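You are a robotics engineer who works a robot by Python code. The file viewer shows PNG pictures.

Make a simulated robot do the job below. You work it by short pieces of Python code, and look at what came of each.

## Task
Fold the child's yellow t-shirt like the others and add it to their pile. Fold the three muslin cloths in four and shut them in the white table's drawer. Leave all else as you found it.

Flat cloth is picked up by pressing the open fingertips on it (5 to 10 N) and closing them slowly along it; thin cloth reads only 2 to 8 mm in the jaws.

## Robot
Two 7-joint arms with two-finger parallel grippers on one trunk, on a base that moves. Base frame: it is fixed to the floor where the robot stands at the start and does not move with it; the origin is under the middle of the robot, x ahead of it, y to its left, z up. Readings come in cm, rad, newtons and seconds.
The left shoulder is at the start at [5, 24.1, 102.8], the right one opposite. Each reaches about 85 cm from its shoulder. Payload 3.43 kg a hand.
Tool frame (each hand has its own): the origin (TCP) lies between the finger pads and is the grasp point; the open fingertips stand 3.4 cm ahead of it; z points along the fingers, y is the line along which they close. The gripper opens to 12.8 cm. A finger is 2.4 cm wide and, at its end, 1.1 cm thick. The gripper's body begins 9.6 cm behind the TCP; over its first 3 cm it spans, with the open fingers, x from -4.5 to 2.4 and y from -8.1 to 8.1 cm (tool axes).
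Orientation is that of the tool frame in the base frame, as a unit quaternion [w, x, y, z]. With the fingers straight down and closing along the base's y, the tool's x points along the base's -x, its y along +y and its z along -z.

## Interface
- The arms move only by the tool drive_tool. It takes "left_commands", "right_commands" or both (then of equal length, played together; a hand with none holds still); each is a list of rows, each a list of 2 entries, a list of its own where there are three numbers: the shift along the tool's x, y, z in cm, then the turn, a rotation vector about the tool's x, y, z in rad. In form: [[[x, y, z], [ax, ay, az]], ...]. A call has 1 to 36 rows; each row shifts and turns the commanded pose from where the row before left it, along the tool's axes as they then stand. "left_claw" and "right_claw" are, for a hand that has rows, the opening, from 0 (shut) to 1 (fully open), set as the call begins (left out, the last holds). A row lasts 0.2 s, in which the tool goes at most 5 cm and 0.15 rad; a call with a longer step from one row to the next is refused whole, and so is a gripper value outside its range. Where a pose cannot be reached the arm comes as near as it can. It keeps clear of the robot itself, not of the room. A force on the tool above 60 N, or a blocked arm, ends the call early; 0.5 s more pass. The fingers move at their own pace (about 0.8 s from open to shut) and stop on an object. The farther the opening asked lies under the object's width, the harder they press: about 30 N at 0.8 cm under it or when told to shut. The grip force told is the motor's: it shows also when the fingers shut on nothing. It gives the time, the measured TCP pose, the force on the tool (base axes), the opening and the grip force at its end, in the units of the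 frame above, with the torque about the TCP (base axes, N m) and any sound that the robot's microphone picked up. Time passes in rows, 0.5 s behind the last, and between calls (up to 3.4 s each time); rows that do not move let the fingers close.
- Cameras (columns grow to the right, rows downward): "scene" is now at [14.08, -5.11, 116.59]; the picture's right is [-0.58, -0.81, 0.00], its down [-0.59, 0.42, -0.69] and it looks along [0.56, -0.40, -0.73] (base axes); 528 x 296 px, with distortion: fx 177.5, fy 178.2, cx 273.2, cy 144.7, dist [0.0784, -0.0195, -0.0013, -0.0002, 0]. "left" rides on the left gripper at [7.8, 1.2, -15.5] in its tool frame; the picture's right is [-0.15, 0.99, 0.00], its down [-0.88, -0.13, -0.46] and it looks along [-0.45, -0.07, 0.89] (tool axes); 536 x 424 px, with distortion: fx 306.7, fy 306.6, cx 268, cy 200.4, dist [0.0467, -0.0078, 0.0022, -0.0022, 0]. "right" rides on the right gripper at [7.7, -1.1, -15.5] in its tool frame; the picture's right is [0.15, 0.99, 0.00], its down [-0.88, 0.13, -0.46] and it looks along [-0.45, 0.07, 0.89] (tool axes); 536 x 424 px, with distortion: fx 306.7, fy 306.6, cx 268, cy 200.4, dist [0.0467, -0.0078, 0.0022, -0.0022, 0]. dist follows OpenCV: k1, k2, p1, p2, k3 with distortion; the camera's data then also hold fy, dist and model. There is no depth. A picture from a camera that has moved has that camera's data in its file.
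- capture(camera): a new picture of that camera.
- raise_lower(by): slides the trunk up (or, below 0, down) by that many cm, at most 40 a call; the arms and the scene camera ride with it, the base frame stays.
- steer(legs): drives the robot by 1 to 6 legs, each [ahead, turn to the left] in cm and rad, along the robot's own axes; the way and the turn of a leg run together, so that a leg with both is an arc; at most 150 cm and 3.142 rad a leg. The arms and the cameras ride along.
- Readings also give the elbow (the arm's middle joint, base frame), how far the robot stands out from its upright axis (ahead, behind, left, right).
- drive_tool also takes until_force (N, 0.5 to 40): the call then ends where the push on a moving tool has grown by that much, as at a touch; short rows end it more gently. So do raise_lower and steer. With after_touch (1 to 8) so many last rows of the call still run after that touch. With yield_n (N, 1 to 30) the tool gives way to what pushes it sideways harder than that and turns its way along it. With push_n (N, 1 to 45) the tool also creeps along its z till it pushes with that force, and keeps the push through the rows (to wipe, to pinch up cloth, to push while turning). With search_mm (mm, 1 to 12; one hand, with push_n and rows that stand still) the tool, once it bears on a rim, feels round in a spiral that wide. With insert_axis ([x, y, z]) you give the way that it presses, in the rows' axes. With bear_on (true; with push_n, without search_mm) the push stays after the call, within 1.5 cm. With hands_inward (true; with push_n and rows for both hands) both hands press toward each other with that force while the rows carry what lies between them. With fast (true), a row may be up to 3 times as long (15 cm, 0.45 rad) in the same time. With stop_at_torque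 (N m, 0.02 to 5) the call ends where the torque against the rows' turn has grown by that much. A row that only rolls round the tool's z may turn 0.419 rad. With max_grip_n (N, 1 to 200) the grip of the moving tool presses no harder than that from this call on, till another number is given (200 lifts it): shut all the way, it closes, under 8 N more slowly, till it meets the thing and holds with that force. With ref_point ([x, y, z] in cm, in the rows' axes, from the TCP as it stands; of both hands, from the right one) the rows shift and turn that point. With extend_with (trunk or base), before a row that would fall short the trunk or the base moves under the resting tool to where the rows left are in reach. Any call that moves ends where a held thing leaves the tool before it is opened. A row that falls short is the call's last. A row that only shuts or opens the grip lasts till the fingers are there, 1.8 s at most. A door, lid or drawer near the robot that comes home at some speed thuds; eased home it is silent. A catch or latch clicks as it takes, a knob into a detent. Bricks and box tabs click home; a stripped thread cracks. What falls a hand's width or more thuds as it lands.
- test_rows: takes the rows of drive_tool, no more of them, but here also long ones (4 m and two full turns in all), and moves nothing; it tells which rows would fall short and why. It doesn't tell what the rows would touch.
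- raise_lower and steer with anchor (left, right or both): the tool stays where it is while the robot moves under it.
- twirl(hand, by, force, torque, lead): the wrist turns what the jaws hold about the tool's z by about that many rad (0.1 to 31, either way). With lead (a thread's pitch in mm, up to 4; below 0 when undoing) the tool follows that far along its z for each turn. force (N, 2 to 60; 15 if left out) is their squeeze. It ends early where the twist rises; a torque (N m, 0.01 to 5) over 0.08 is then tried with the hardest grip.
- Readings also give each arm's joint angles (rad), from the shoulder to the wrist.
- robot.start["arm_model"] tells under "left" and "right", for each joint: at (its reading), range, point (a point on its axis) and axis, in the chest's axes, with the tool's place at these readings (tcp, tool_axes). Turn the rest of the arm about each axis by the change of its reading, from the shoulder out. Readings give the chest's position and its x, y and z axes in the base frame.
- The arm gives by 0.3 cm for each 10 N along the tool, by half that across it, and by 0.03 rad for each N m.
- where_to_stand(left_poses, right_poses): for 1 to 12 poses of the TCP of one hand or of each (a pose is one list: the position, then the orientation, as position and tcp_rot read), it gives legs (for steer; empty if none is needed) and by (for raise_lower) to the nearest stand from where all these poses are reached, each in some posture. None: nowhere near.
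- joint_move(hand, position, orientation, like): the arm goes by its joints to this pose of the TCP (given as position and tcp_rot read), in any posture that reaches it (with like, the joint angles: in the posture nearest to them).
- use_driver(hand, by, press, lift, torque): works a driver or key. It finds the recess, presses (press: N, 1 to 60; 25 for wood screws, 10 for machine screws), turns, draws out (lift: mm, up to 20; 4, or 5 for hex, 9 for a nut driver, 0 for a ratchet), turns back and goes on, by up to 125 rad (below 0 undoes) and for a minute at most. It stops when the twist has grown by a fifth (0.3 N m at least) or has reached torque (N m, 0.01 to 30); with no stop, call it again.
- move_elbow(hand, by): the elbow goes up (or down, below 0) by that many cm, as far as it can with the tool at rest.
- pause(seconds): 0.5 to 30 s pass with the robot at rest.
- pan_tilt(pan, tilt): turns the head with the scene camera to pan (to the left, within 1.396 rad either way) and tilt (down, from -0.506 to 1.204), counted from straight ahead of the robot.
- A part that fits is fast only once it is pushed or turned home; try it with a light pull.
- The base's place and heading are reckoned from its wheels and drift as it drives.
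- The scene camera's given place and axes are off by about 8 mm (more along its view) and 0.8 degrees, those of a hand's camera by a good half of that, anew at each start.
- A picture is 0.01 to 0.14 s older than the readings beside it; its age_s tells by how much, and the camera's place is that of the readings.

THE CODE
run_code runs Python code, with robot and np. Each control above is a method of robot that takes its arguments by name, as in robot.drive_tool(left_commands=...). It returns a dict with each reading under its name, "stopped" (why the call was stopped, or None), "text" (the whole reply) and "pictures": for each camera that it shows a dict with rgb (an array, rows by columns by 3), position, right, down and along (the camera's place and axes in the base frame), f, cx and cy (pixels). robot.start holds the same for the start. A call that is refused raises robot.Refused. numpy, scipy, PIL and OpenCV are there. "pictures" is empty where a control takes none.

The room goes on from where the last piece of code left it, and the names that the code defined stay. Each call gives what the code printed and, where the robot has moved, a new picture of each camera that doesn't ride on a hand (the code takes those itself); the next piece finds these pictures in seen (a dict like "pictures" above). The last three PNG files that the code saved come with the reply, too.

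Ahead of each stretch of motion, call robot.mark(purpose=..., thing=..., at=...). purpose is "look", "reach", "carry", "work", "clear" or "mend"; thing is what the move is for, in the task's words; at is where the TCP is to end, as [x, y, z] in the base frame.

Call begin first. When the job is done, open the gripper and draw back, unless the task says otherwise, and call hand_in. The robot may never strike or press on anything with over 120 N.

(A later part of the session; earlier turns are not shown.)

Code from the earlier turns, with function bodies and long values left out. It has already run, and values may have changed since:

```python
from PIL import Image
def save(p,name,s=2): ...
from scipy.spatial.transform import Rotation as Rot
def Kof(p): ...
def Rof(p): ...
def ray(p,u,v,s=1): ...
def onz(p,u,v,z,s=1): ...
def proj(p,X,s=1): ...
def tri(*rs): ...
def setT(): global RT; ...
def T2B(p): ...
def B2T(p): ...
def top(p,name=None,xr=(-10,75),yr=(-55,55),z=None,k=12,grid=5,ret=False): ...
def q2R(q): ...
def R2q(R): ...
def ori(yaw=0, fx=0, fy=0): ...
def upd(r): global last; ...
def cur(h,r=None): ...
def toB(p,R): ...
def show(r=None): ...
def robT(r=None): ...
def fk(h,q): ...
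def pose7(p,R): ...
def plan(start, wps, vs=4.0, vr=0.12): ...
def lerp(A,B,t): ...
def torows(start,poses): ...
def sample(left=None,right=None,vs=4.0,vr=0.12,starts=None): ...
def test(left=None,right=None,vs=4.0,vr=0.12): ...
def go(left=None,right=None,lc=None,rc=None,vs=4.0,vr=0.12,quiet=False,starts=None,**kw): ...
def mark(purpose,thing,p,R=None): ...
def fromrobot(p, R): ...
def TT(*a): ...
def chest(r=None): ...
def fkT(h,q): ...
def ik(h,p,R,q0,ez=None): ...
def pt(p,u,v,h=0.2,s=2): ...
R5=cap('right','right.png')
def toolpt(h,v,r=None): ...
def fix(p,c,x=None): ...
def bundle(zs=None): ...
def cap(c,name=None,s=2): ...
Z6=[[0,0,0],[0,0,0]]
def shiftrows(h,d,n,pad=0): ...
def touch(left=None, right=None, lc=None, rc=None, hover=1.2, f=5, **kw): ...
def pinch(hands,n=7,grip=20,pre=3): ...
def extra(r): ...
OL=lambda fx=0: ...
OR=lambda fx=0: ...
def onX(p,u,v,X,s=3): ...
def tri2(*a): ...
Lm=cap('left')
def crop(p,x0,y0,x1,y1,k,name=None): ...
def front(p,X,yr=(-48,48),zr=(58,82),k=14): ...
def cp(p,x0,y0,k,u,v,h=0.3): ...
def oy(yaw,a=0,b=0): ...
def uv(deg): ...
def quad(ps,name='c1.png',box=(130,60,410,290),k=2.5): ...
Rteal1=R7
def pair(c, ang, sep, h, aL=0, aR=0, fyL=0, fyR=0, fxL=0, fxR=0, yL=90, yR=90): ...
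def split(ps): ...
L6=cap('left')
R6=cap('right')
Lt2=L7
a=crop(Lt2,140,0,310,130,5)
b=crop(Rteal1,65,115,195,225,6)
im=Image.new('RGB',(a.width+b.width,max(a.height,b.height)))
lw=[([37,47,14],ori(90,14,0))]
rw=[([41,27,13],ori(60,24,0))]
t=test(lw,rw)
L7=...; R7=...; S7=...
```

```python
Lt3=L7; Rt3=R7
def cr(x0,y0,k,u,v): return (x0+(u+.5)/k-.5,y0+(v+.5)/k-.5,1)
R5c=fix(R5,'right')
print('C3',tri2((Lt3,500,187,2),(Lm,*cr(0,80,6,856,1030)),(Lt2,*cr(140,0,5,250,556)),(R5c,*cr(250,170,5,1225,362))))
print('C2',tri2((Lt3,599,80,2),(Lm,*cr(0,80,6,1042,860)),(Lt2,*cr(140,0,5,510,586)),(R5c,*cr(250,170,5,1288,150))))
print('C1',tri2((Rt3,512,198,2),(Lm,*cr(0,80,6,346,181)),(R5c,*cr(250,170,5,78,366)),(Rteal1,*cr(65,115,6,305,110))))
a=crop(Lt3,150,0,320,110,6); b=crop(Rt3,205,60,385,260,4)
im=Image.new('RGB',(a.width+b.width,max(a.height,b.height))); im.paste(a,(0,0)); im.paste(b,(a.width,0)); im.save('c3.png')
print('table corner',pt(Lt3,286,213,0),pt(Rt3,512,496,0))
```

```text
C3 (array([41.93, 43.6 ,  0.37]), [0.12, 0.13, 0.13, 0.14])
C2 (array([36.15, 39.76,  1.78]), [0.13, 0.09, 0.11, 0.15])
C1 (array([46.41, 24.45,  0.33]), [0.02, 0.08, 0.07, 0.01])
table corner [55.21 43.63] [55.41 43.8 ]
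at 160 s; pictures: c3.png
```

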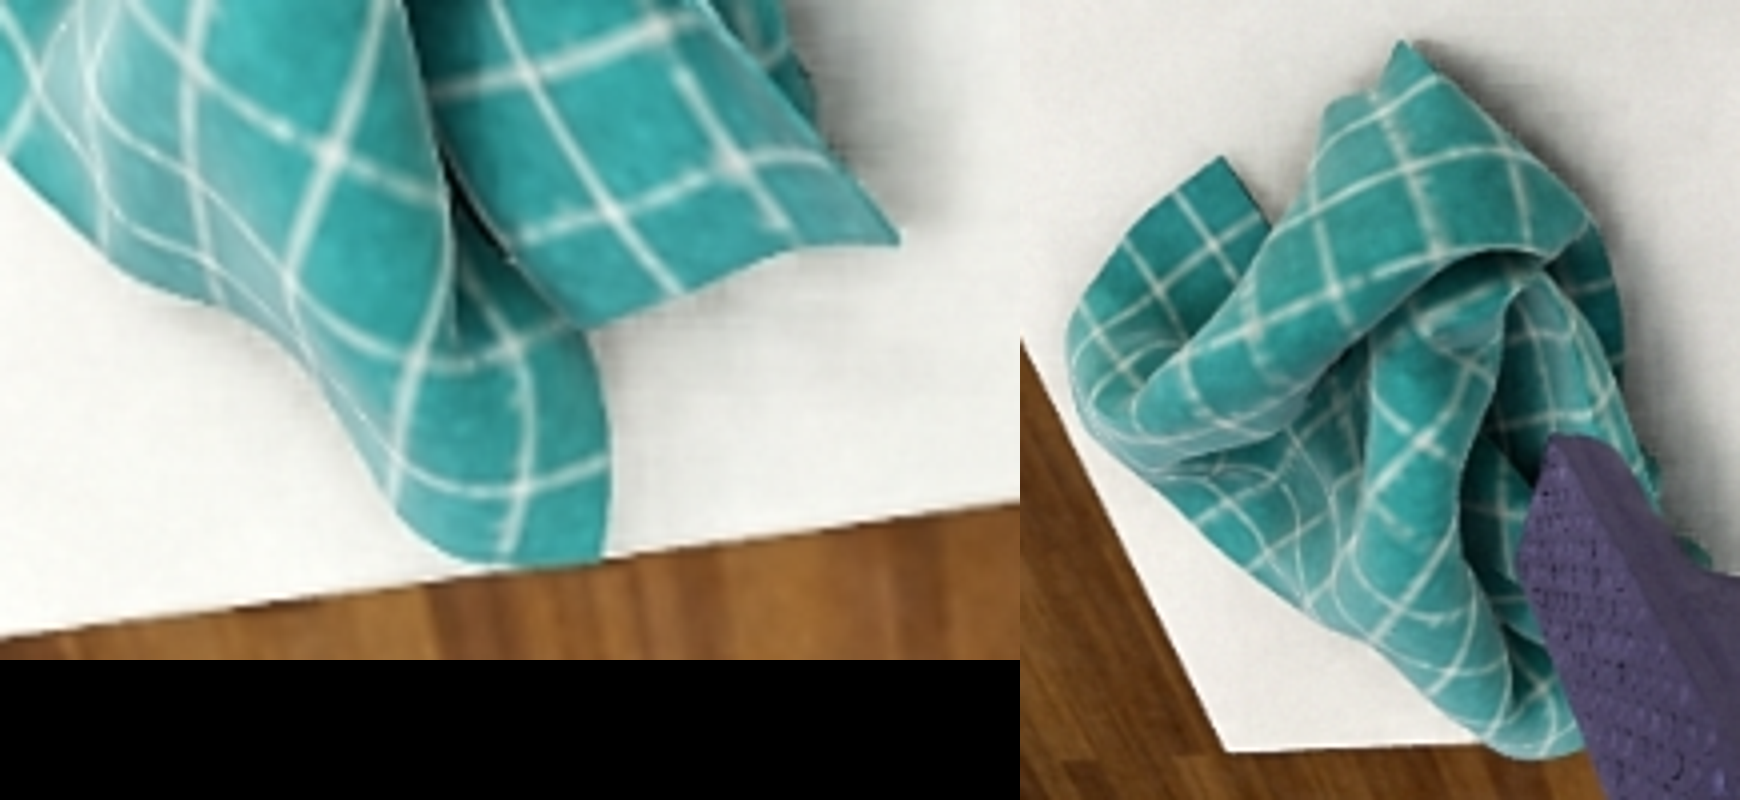

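```python
for a,b in [((430,298),(315,293)),((305,345),(235,328)),((205,400),(160,367)),((570,275),(417,253)),((590,78),(383,40)),((555,188),(393,160))]:
    print(tri2((Lm,*cr(0,80,6,*a)),(Rt3,*cr(205,60,4,*b))))
C1=pt(Rt3,512,198,.3); print(C1,cp(Rt3,205,60,4,108,235),cp(Rt3,205,60,4,250,222),cp(Rt3,205,60,4,195,245),cp(Rt3,205,60,4,145,285))
C3=cp(Lt3,150,0,6,600,560); print(C3,cp(Lt3,150,0,6,500,562),cp(Lt3,150,0,6,608,465),cp(Lt3,150,0,6,590,335))
for a,b in [((528,485),(780,1012)),((420,360),(700,935))]:
    print(tri2((Lt3,*cr(150,0,6,*a)),(Lm,*cr(0,80,6,*b))))
print('flap',tri2((Lt3,*cr(150,0,6,588,330)),(Lm,*cr(0,80,6,832,893))))
```

```text
(array([42.13, 26.9 ,  5.68]), [0.05, 0.05])
(array([44.39, 27.3 ,  5.63]), [0.07, 0.07])
(array([47.04, 27.96,  4.95]), [0.01, 0.01])
(array([40.06, 26.86,  4.95]), [0.02, 0.02])
(array([41.  , 23.3 ,  0.63]), [0.01, 0.01])
(array([40.57, 25.29,  3.53]), [0.07, 0.07])
[46.43 24.47] [50.05 25.59] [45.9  26.33] [47.66 26.49] [49.6  27.15]
[42.09 43.62] [43.9  43.44] [41.66 42.16] [41.58 40.21]
(array([42.47, 42.19,  1.92]), [0.07, 0.07])
(array([43.82, 40.22,  1.76]), [0.16, 0.16])
flap (array([41.49, 40.19,  0.39]), [0.1, 0.1])
at 160 s; pictures: none, as the robot has not moved
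```

```python
R1=oy(50,-30); p1=np.array([48.3,27.47,0.9]); R3_=Rot.from_rotvec(np.radians([0,-15,0]))*ori(103); p3=np.array([43.2,42.4,1.25])
mark('reach','teal muslin cloth',p1,R1)
r=upd(robot.raise_lower(by=-8)); show()
lw=[(p3+[-1,1,5],R3_),(p3+[0,0,3.5],R3_)]; rw=[([43,22,6],oy(55,-28)),(p1+[-1.3,-2.8,2.2],R1)]
t=test(lw+[(p3,R3_)],rw+[(p1,R1)])
```

```text
t 161.4 stopped: None
  left tip [36.95 47.04  6.  ] z [ 0.24 -0.   -0.97] x [ 0. -1.  0.] w 9.0 g 0.1 F [2.85 0.73 2.  ] elb [  2.93  57.8  117.9 ] q [ 1.74  0.53 -1.95  1.19 -1.44  1.14 -1.1 ]
  right tip [40.97 27.09  5.1 ] z [ 0.41 -0.   -0.91] x [-0.46 -0.87 -0.2 ] w 9.01 g 0.0 F [-0.29 -0.57 -0.4 ] elb [ 16.09   0.55 111.7 ] q [ 1.5  -0.05 -1.61  0.93  1.14 -1.34  0.17]
7 rows: every row is in reach
at 161 s; pictures: scene
```

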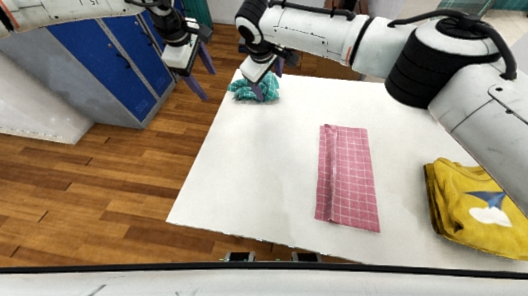

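```python
L7=cap('left','left.png'); R7=cap('right','right.png')
```

```text
at 161 s; pictures: left.png, right.png
```

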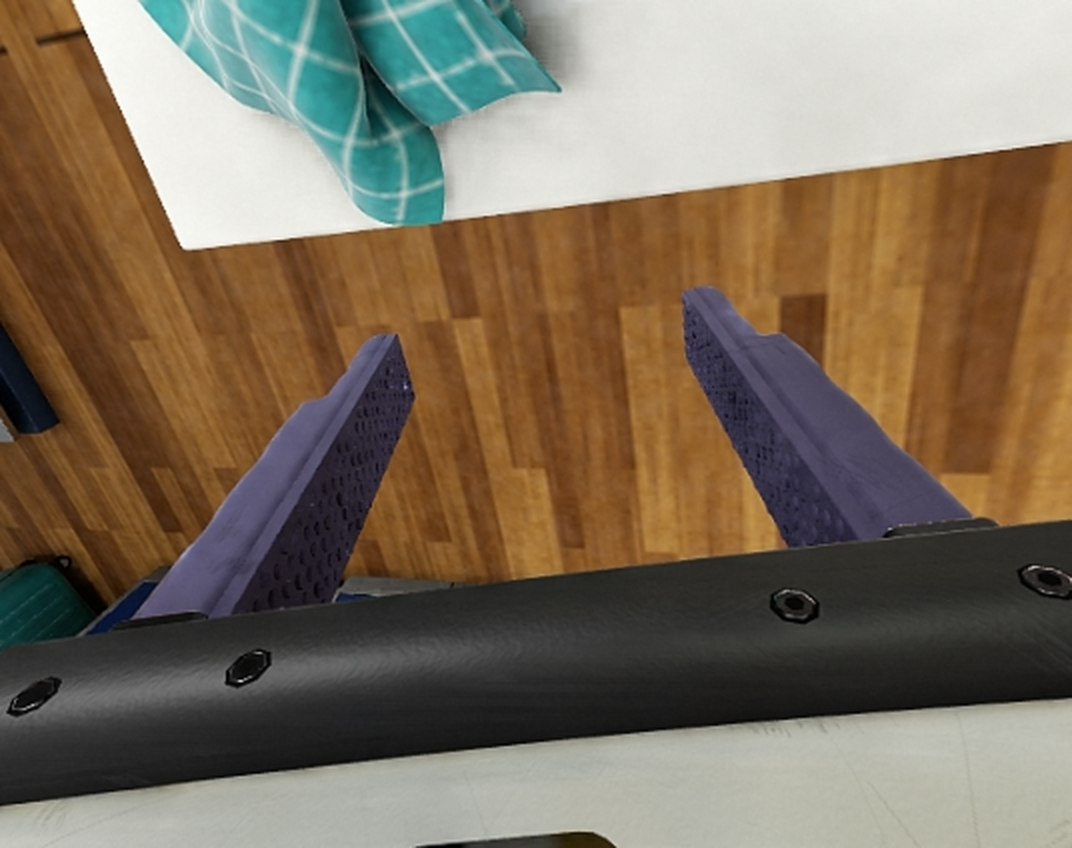

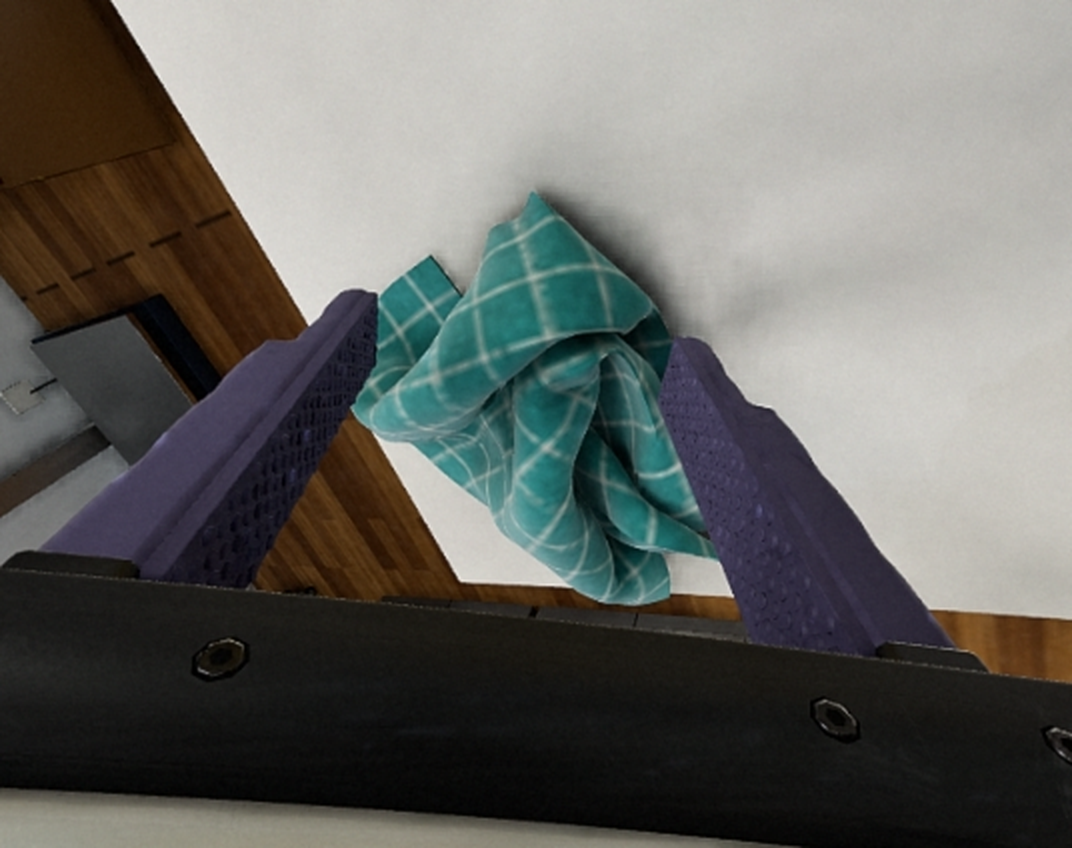

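```python
go([(p3+[-2,2,4.5],R3_)],[([41.5,25,8],oy(58,-25)),([44,21.5,7.5],oy(55,-28))],lc=5.5,vs=3,quiet=True)
go([(p3+[0,0,2.5],R3_)],[(p1+[-0.8,-3.6,2.0],R1)],rc=3.3,vs=2)
L7=cap('left','left.png'); R7=cap('right','right.png')
```

```text
["left joints allow a turn about the tool's z of: [1.92, -4.014]", "right joints allow a turn about the tool's z of: [3.142, -2.967]"]
t 164.1 stopped: None
  left tip [43.14 42.37  3.73] z [ 0.26 -0.   -0.97] x [ 0.22 -0.97  0.06] w 5.49 g 0.1 F [0.42 0.52 0.8 ] elb [  7.53  49.78 114.6 ] q [ 1.62  0.23 -1.91  0.76 -1.39  1.14 -1.  ]
  right tip [47.54 23.9   2.86] z [ 0.32  0.38 -0.87] x [-0.56 -0.66 -0.5 ] w 5.4 g 0.1 F [-0.72 -1.09 -0.3 ] elb [ 16.73  -6.72 107.6 ] q [ 1.35  0.18 -1.38  0.84  1.35 -1.02 -0.08]
   ["left joints allow a turn about the tool's z of: [1.92, -4.014]", "right joints allow a turn about the tool's z of: [3.142, -2.793]"]
at 165 s; pictures: scene, left.png, right.png
```

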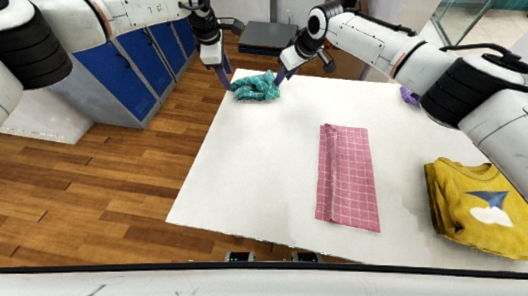

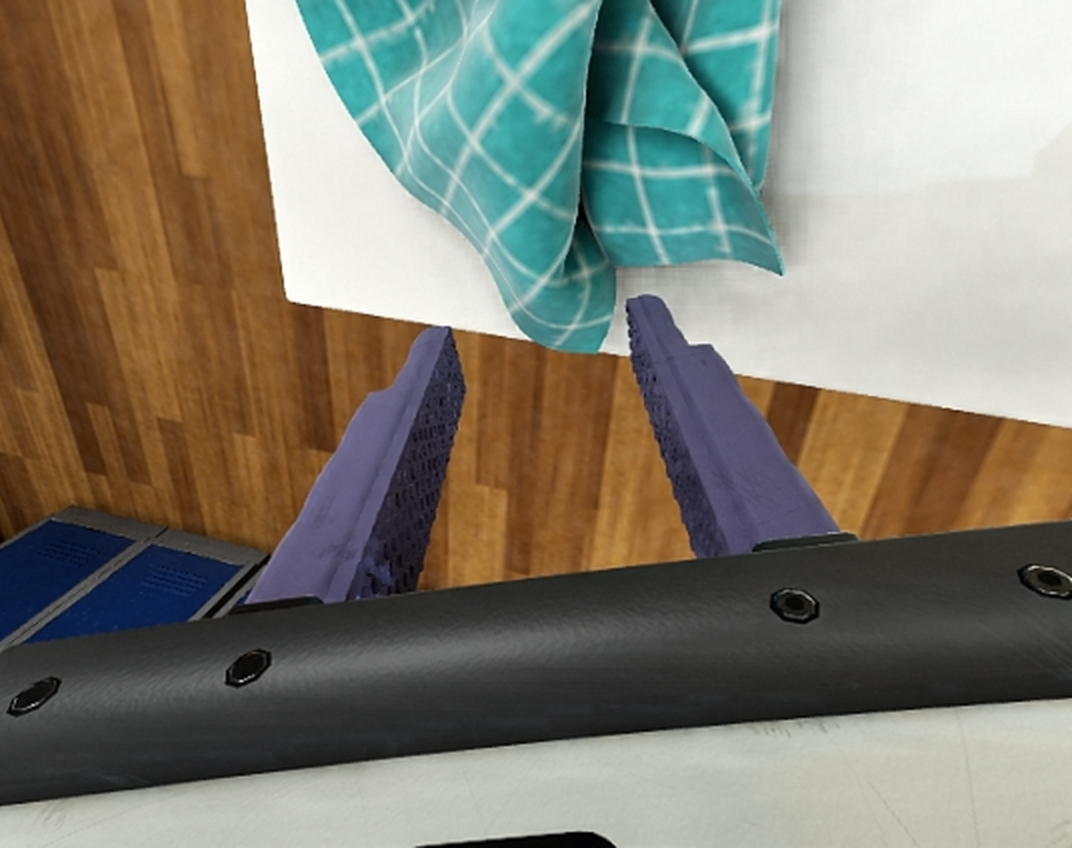

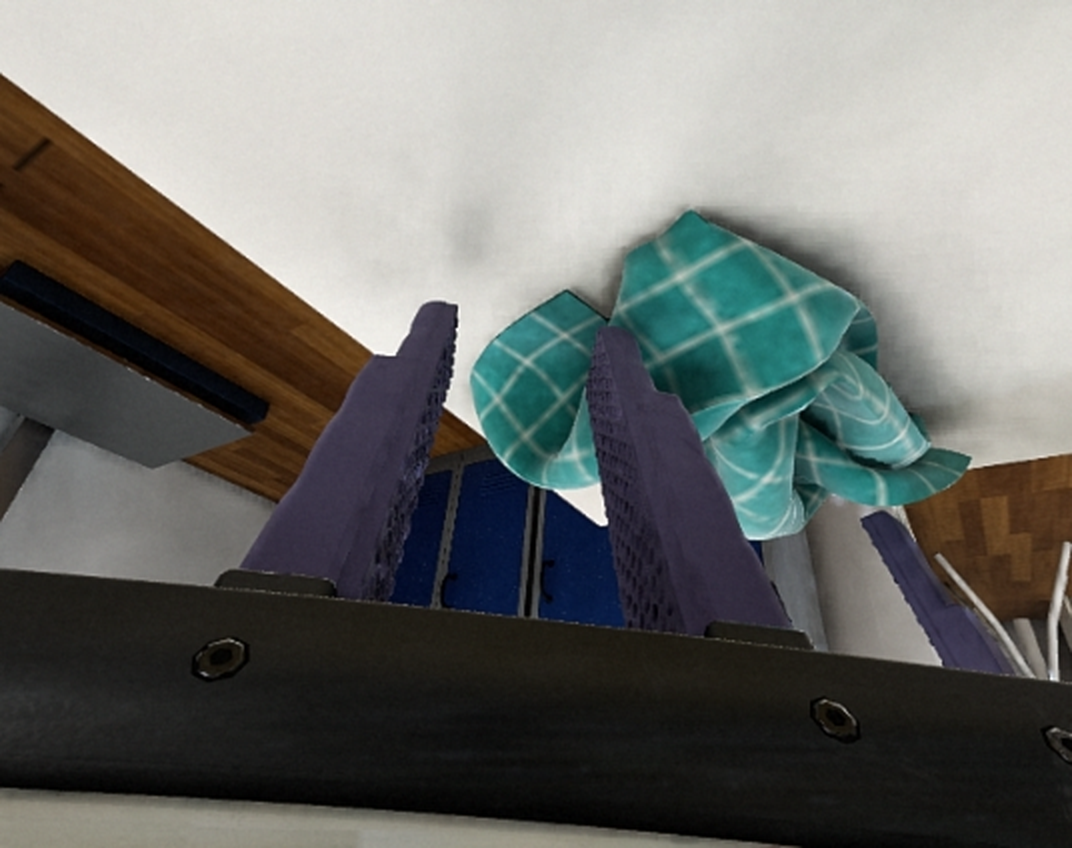

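```python
print(tri2((L7,566,322,2),(Lt3,*cr(150,0,6,528,485))),tri2((L7,536,283,2),(Lt3,*cr(150,0,6,420,360))),tri2((L7,517,318,2),(Lt3,*cr(150,0,6,396,505))),tri2((L7,598,352,2),(Lt3,*cr(150,0,6,600,560))))
go([(p3+[0.2,-0.2,1.2],R3_),(p3+[0.2,-0.2,0],R3_)],[(p1+[-0.3,-1.2,1.1],R1),(p1+[0,0,0.7],R1)],vs=1.2)
L7=cap('left','left.png'); R7=cap('right','right.png')
```

```text
(array([42.94, 42.28,  1.03]), [0.09, 0.09]) (array([43.45, 40.21,  3.5 ]), [0.2, 0.2]) (array([44.63, 42.1 ,  2.23]), [0.09, 0.09]) (array([41.85, 43.5 ,  0.71]), [0.11, 0.11])
t 166.2 stopped: None
  left tip [43.47 42.19  1.28] z [ 0.26  0.   -0.97] x [ 0.22 -0.97  0.06] w 5.49 g 0.0 F [ 0.86 -0.93  0.2 ] elb [  7.81  48.92 113.09] q [ 1.57  0.2  -1.91  0.7  -1.4   1.1  -1.02]
  right tip [48.25 27.45  1.59] z [ 0.32  0.39 -0.86] x [-0.55 -0.66 -0.5 ] w 3.31 g 0.0 F [-0.83 -1.58  0.2 ] elb [ 16.05  -1.55 107.4 ] q [ 1.35  0.01 -1.36  0.59  1.36 -0.98 -0.17]
   ["left joints allow a turn about the tool's z of: [1.92, -4.014]", "right joints allow a turn about the tool's z of: [3.142, -2.793]"]
at 166 s; pictures: scene, left.png, right.png
```

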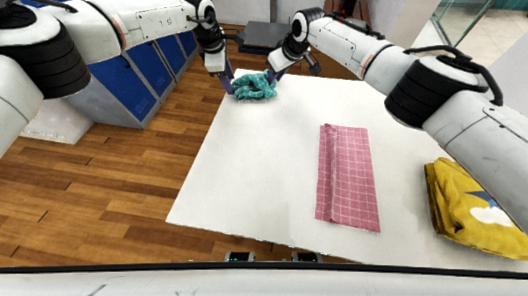

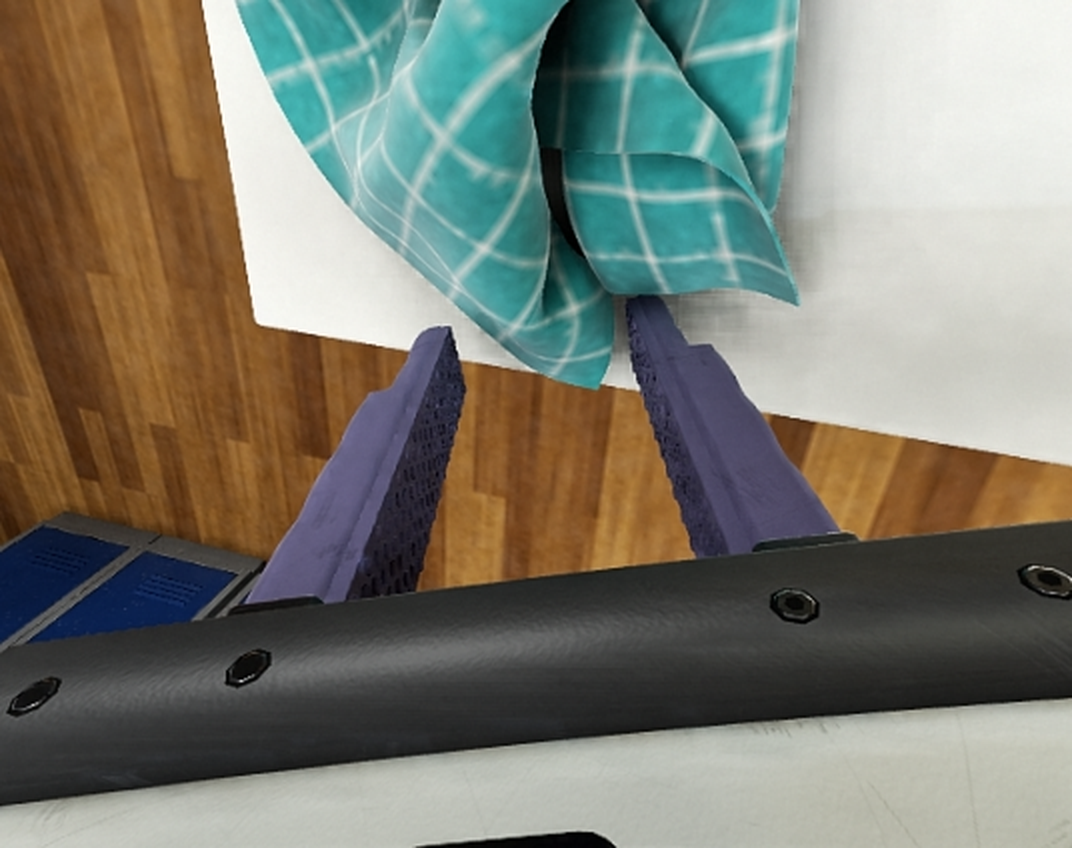

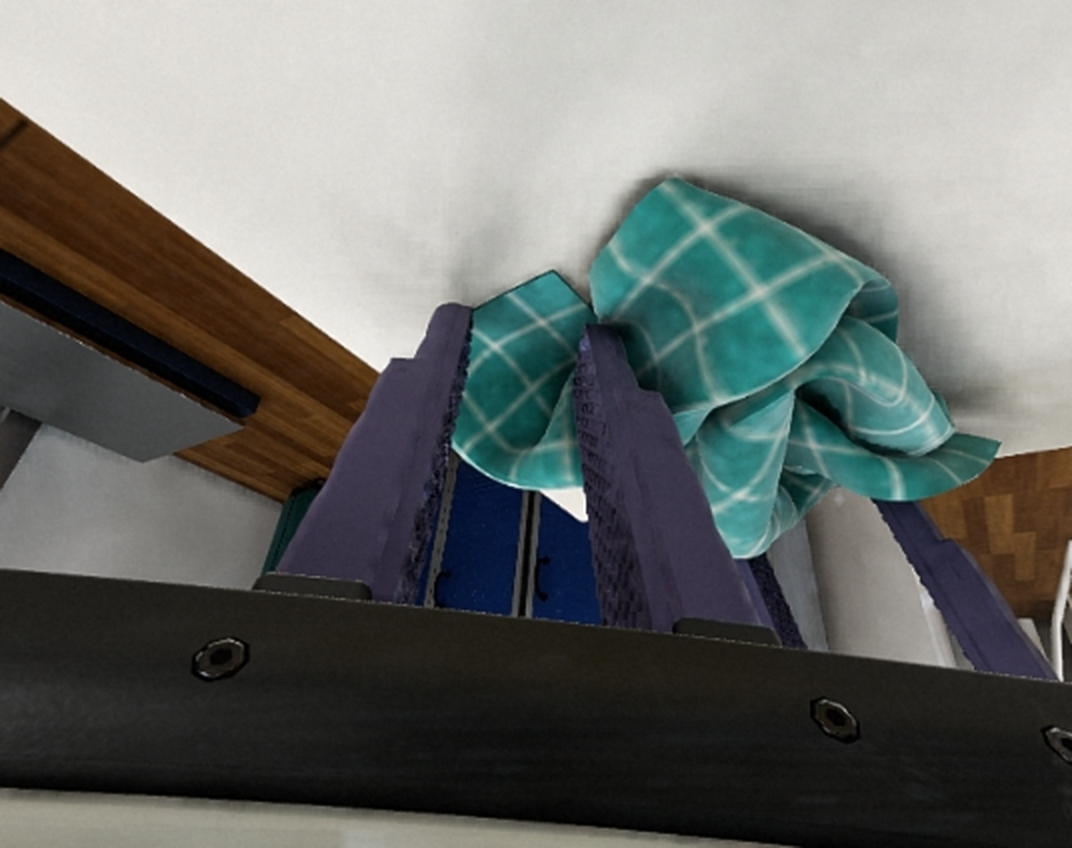

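```python
mark('work','teal muslin cloth',p1,R1)
go(None,[(p1+[0.15,0.2,-0.8],R1)],vs=0.5,until_force=5,quiet=True)
pinch(['right'])
r=upd(robot.drive_tool(left_commands=[Z6,Z6]+shiftrows('left',[0,0,-0.45],2,1),left_claw=0,max_grip_n=20)); show()
L7=cap('left'); R7=cap('right'); quad([L7,R7])
```

```text
t 167.6 stopped: stopped in row 4 (right hand): the force on the tool changed by as much as was asked; the commanded pose now lies on the row's line, as far along as the tool got
  left tip [43.46 42.24  1.3 ] z [ 0.26  0.   -0.97] x [ 0.22 -0.97  0.06] w 5.49 g 0.0 F [-0.55 -0.25 -0.4 ] elb [  7.81  48.92 113.09] q [ 1.57  0.2  -1.91  0.7  -1.4   1.1  -1.02]
  right tip [48.43 27.59  0.94] z [ 0.33  0.39 -0.86] x [-0.56 -0.66 -0.5 ] w 3.32 g 0.5 F [ 0.21 -0.46  2.5 ] elb [ 15.85  -0.87 107.2 ] q [ 1.34 -0.01 -1.35  0.55  1.36 -0.97 -0.2 ]
   ["right joints allow a turn about the tool's z of: [3.142, -2.793]", "stopped in row 4 (right hand): the force on the tool changed by as much as was asked; the commanded pose now lies on the row's line, as far along as the tool got"]
t 170.5 stopped: None
  left tip [43.42 42.22  1.34] z [ 0.26  0.   -0.97] x [ 0.22 -0.97  0.06] w 5.49 g 0.0 F [-1.18 -0.31 -0.2 ] elb [  7.81  48.92 113.09] q [ 1.57  0.2  -1.91  0.7  -1.4   1.1  -1.02]
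  right tip [48.47 27.76  0.91] z [ 0.32  0.39 -0.86] x [-0.56 -0.66 -0.51] w 0.23 g 18.7 F [-1.76 -0.24  7.1 ] elb [ 15.74  -0.37 107.2 ] q [ 1.34 -0.02 -1.34  0.52  1.36 -0.96 -0.21]
t 173.7 stopped: None
  left tip [43.46 42.18  1.  ] z [ 0.26  0.   -0.97] x [ 0.22 -0.97  0.06] w 0.26 g 19.6 F [-0.25 -1.65  5.  ] elb [  7.76  48.78 112.9 ] q [ 1.56  0.2  -1.91  0.69 -1.4   1.1  -1.02]
  right tip [48.47 27.76  0.91] z [ 0.32  0.39 -0.86] x [-0.56 -0.66 -0.51] w 0.23 g 18.9 F [-1.87  0.26  6.7 ] elb [ 15.74  -0.37 107.2 ] q [ 1.34 -0.02 -1.34  0.52  1.36 -0.96 -0.21]
at 174 s; pictures: scene, c1.png
```

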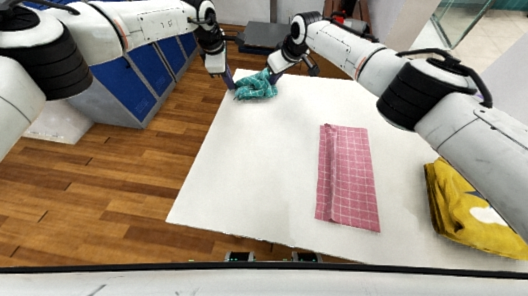

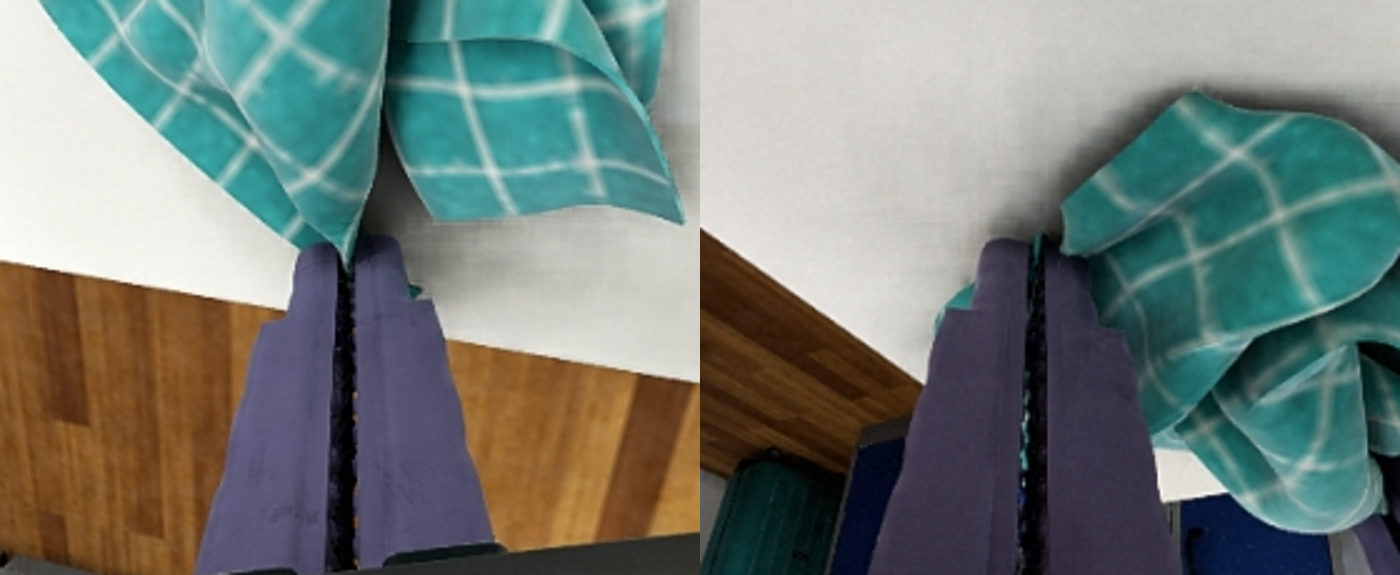

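```python
mark('work','teal muslin cloth',[27,17,32],oy(110,-14))
r=upd(robot.raise_lower(by=8))
lw=[([38,42,20],ori(80,10)),([27,40,32],oy(55,8))]; rw=[([41,23,20],oy(75,-22)),([27,18,32],oy(110,-12))]
t=test(lw,rw)
if 'every row' in t['text']:
    go(lw,rw,vs=3)
    L7=cap('left','left.png'); R7=cap('right','right.png'); S7=cap('scene','scene.png',3)
```

```text
10 rows: every row is in reach
t 178.2 stopped: None
  left tip [26.94 40.02 32.07] z [-0.08 -0.11 -0.99] x [-0.57 -0.81  0.14] w 0.25 g 19.4 F [2.74 1.23 0.8 ] elb [  2.3   55.54 132.9 ] q [ 1.98  0.46 -1.74  1.13 -1.11  1.75 -1.65]
  right tip [26.96 18.07 32.06] z [-0.06  0.19 -0.98] x [ 0.33 -0.92 -0.2 ] w 0.22 g 17.9 F [ 0.17 -0.14  1.  ] elb [ 16.87 -12.14 126.8 ] q [ 1.71  0.36 -1.25  1.35  1.76 -1.8  -0.68]
   ["left joints allow a turn about the tool's z of: [1.396, -4.887]", "right joints allow a turn about the tool's z of: [3.665, -2.269]"]
at 179 s; pictures: scene, left.png, right.png, scene.png
```

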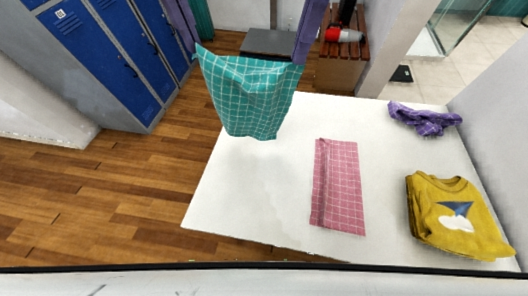

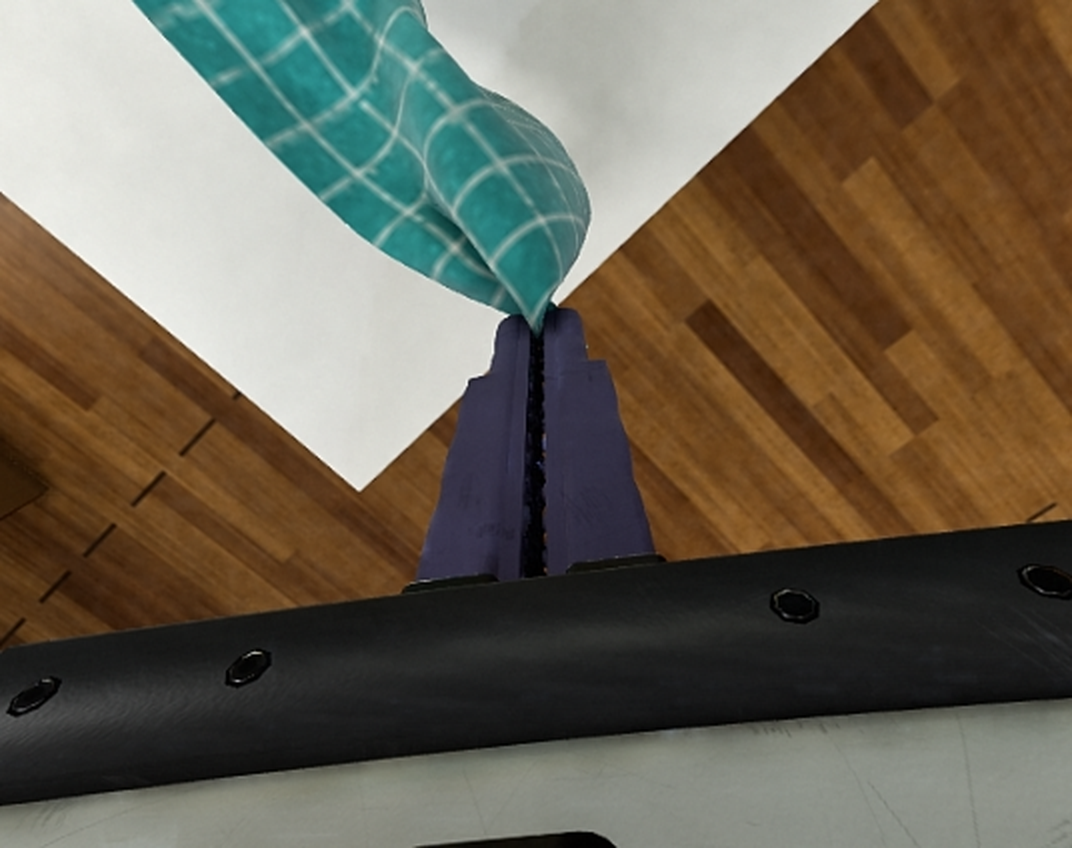

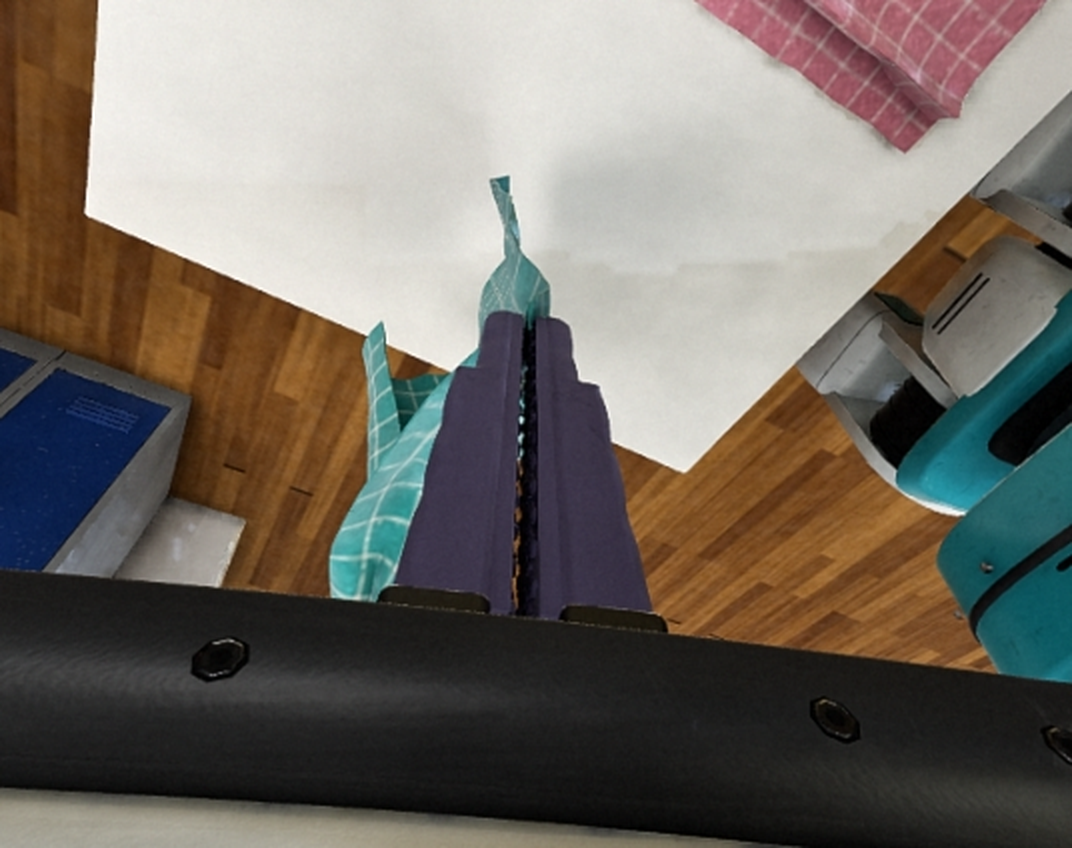

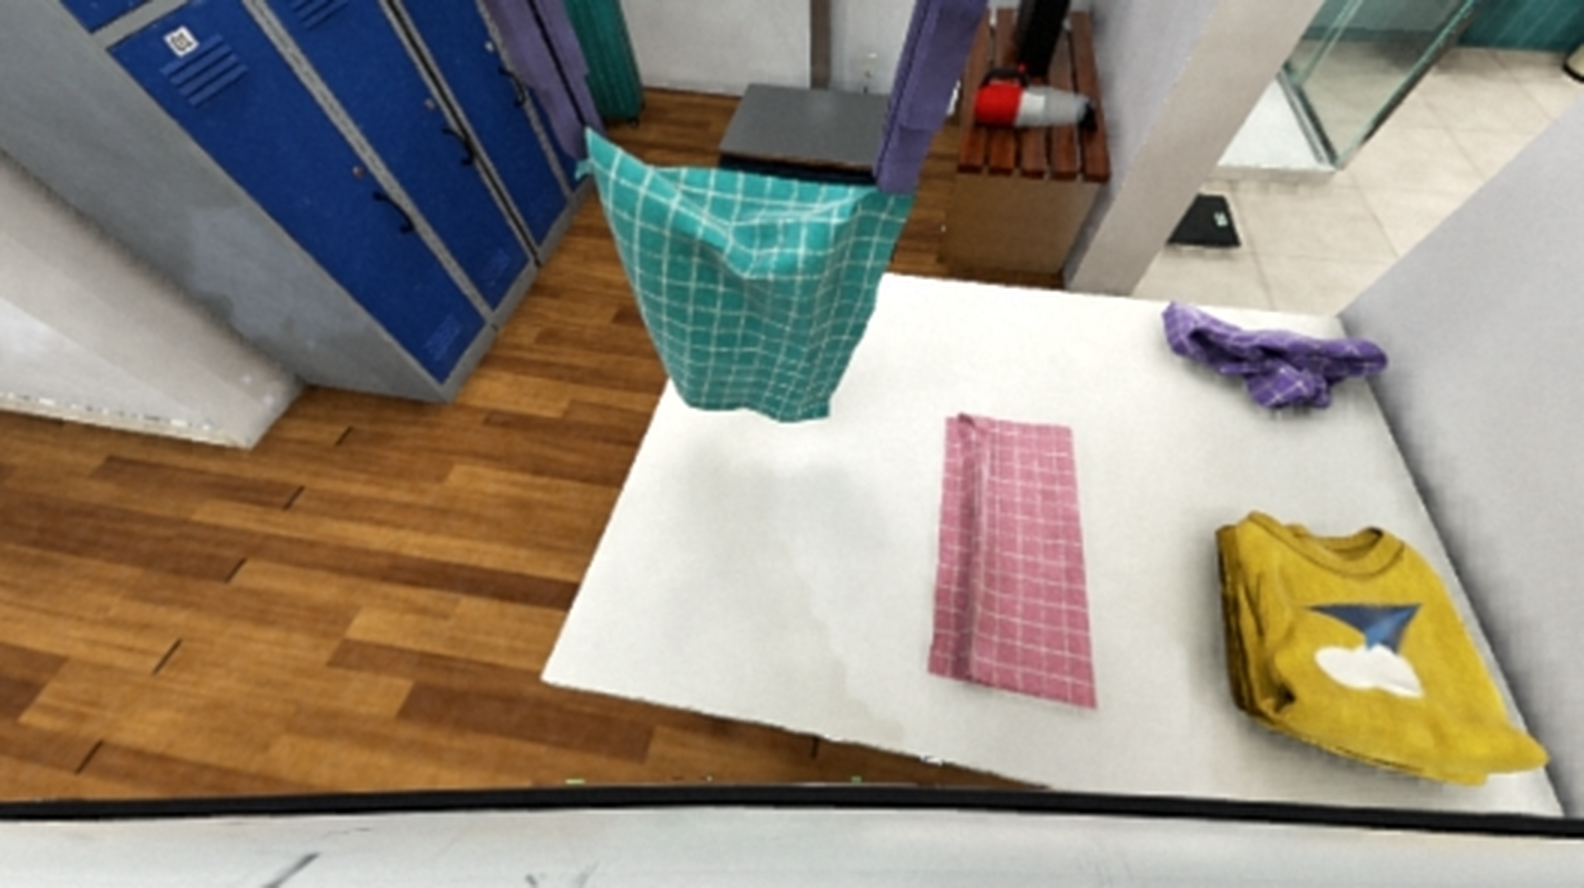

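```python
print(tri2((S7,829,416,3),(R7,491,179,2)),tri2((S7,829,416,3),(R7,510,177,2)))
crop(S7,180,30,320,150,9,'c1.png')
```

```text
(array([27.73, 23.26,  2.32]), [1.01, 1.01]) (array([26.82, 22.67,  3.25]), [0.48, 0.48])
at 179 s; pictures: c1.png
```

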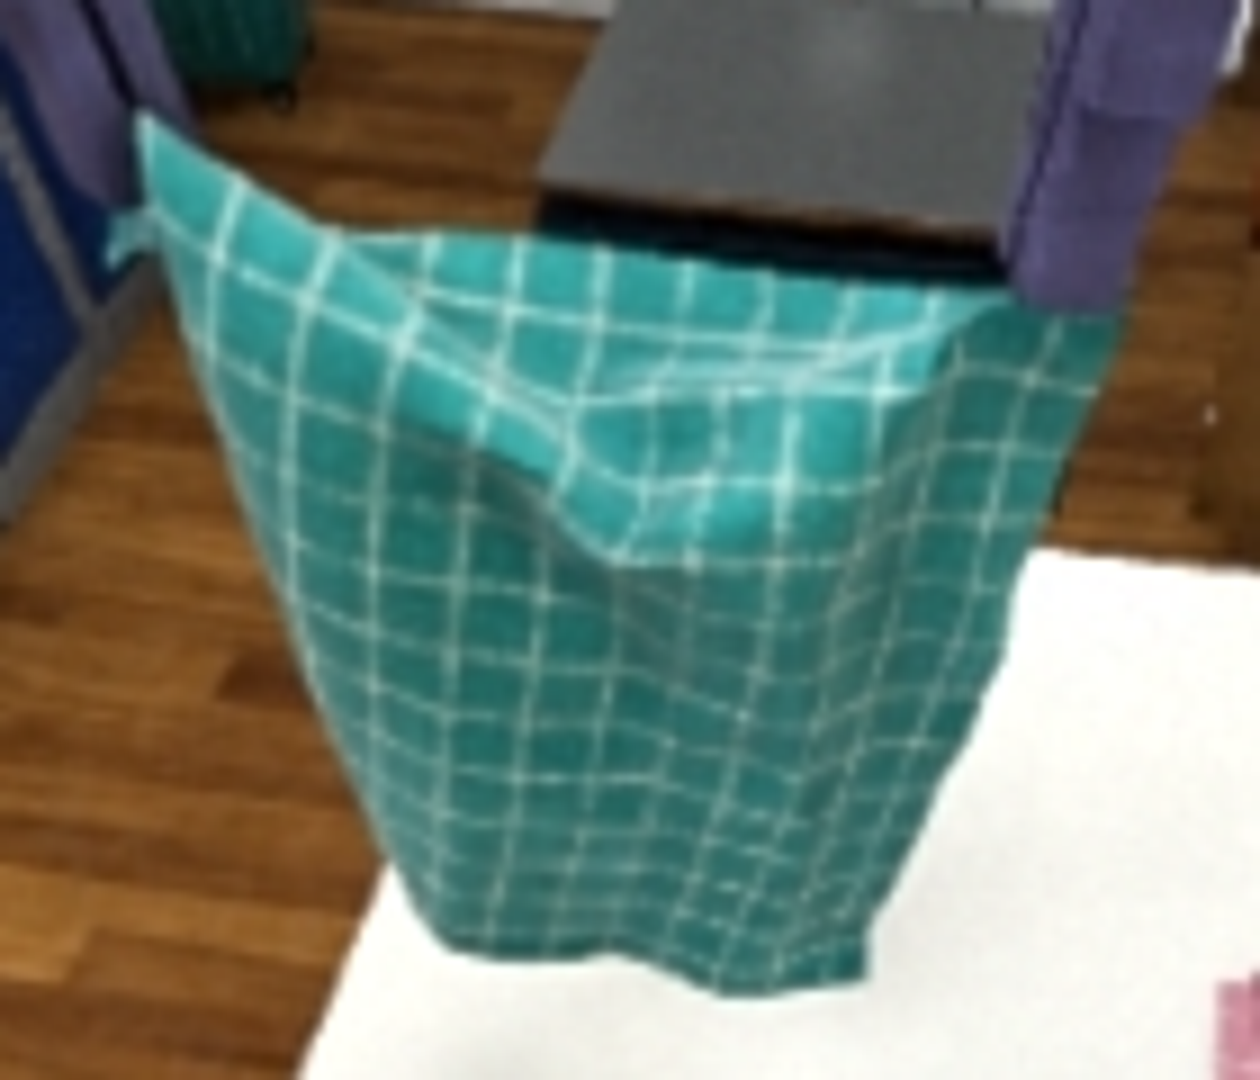

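```python
go([([27,40.6,32],oy(95,12))],[([27,17.4,32],oy(92,-14))],vs=2)
L7=cap('left','left.png'); R7=cap('right','right.png'); S7=cap('scene'); crop(S7,170,30,330,155,8,'c1.png')
```

```text
t 183.2 stopped: None
  left tip [27.01 40.59 32.01] z [ 0.01 -0.21 -0.98] x [ 0.09 -0.97  0.21] w 0.25 g 19.4 F [-0.17 -0.84 -0.9 ] elb [ -0.16  58.82 132.8 ] q [ 2.    0.59 -1.76  1.26 -1.07  1.61 -0.96]
  right tip [26.91 17.46 32.03] z [-0.01  0.25 -0.97] x [ 0.04 -0.97 -0.25] w 0.22 g 18.6 F [-0.64  0.7  -0.1 ] elb [ 16.46 -14.63 126.1 ] q [ 1.7   0.44 -1.23  1.48  1.75 -1.74 -0.34]
   ["left joints allow a turn about the tool's z of: [2.094, -4.189]", "right joints allow a turn about the tool's z of: [3.316, -2.618]"]
at 184 s; pictures: scene, left.png, right.png, c1.png
```

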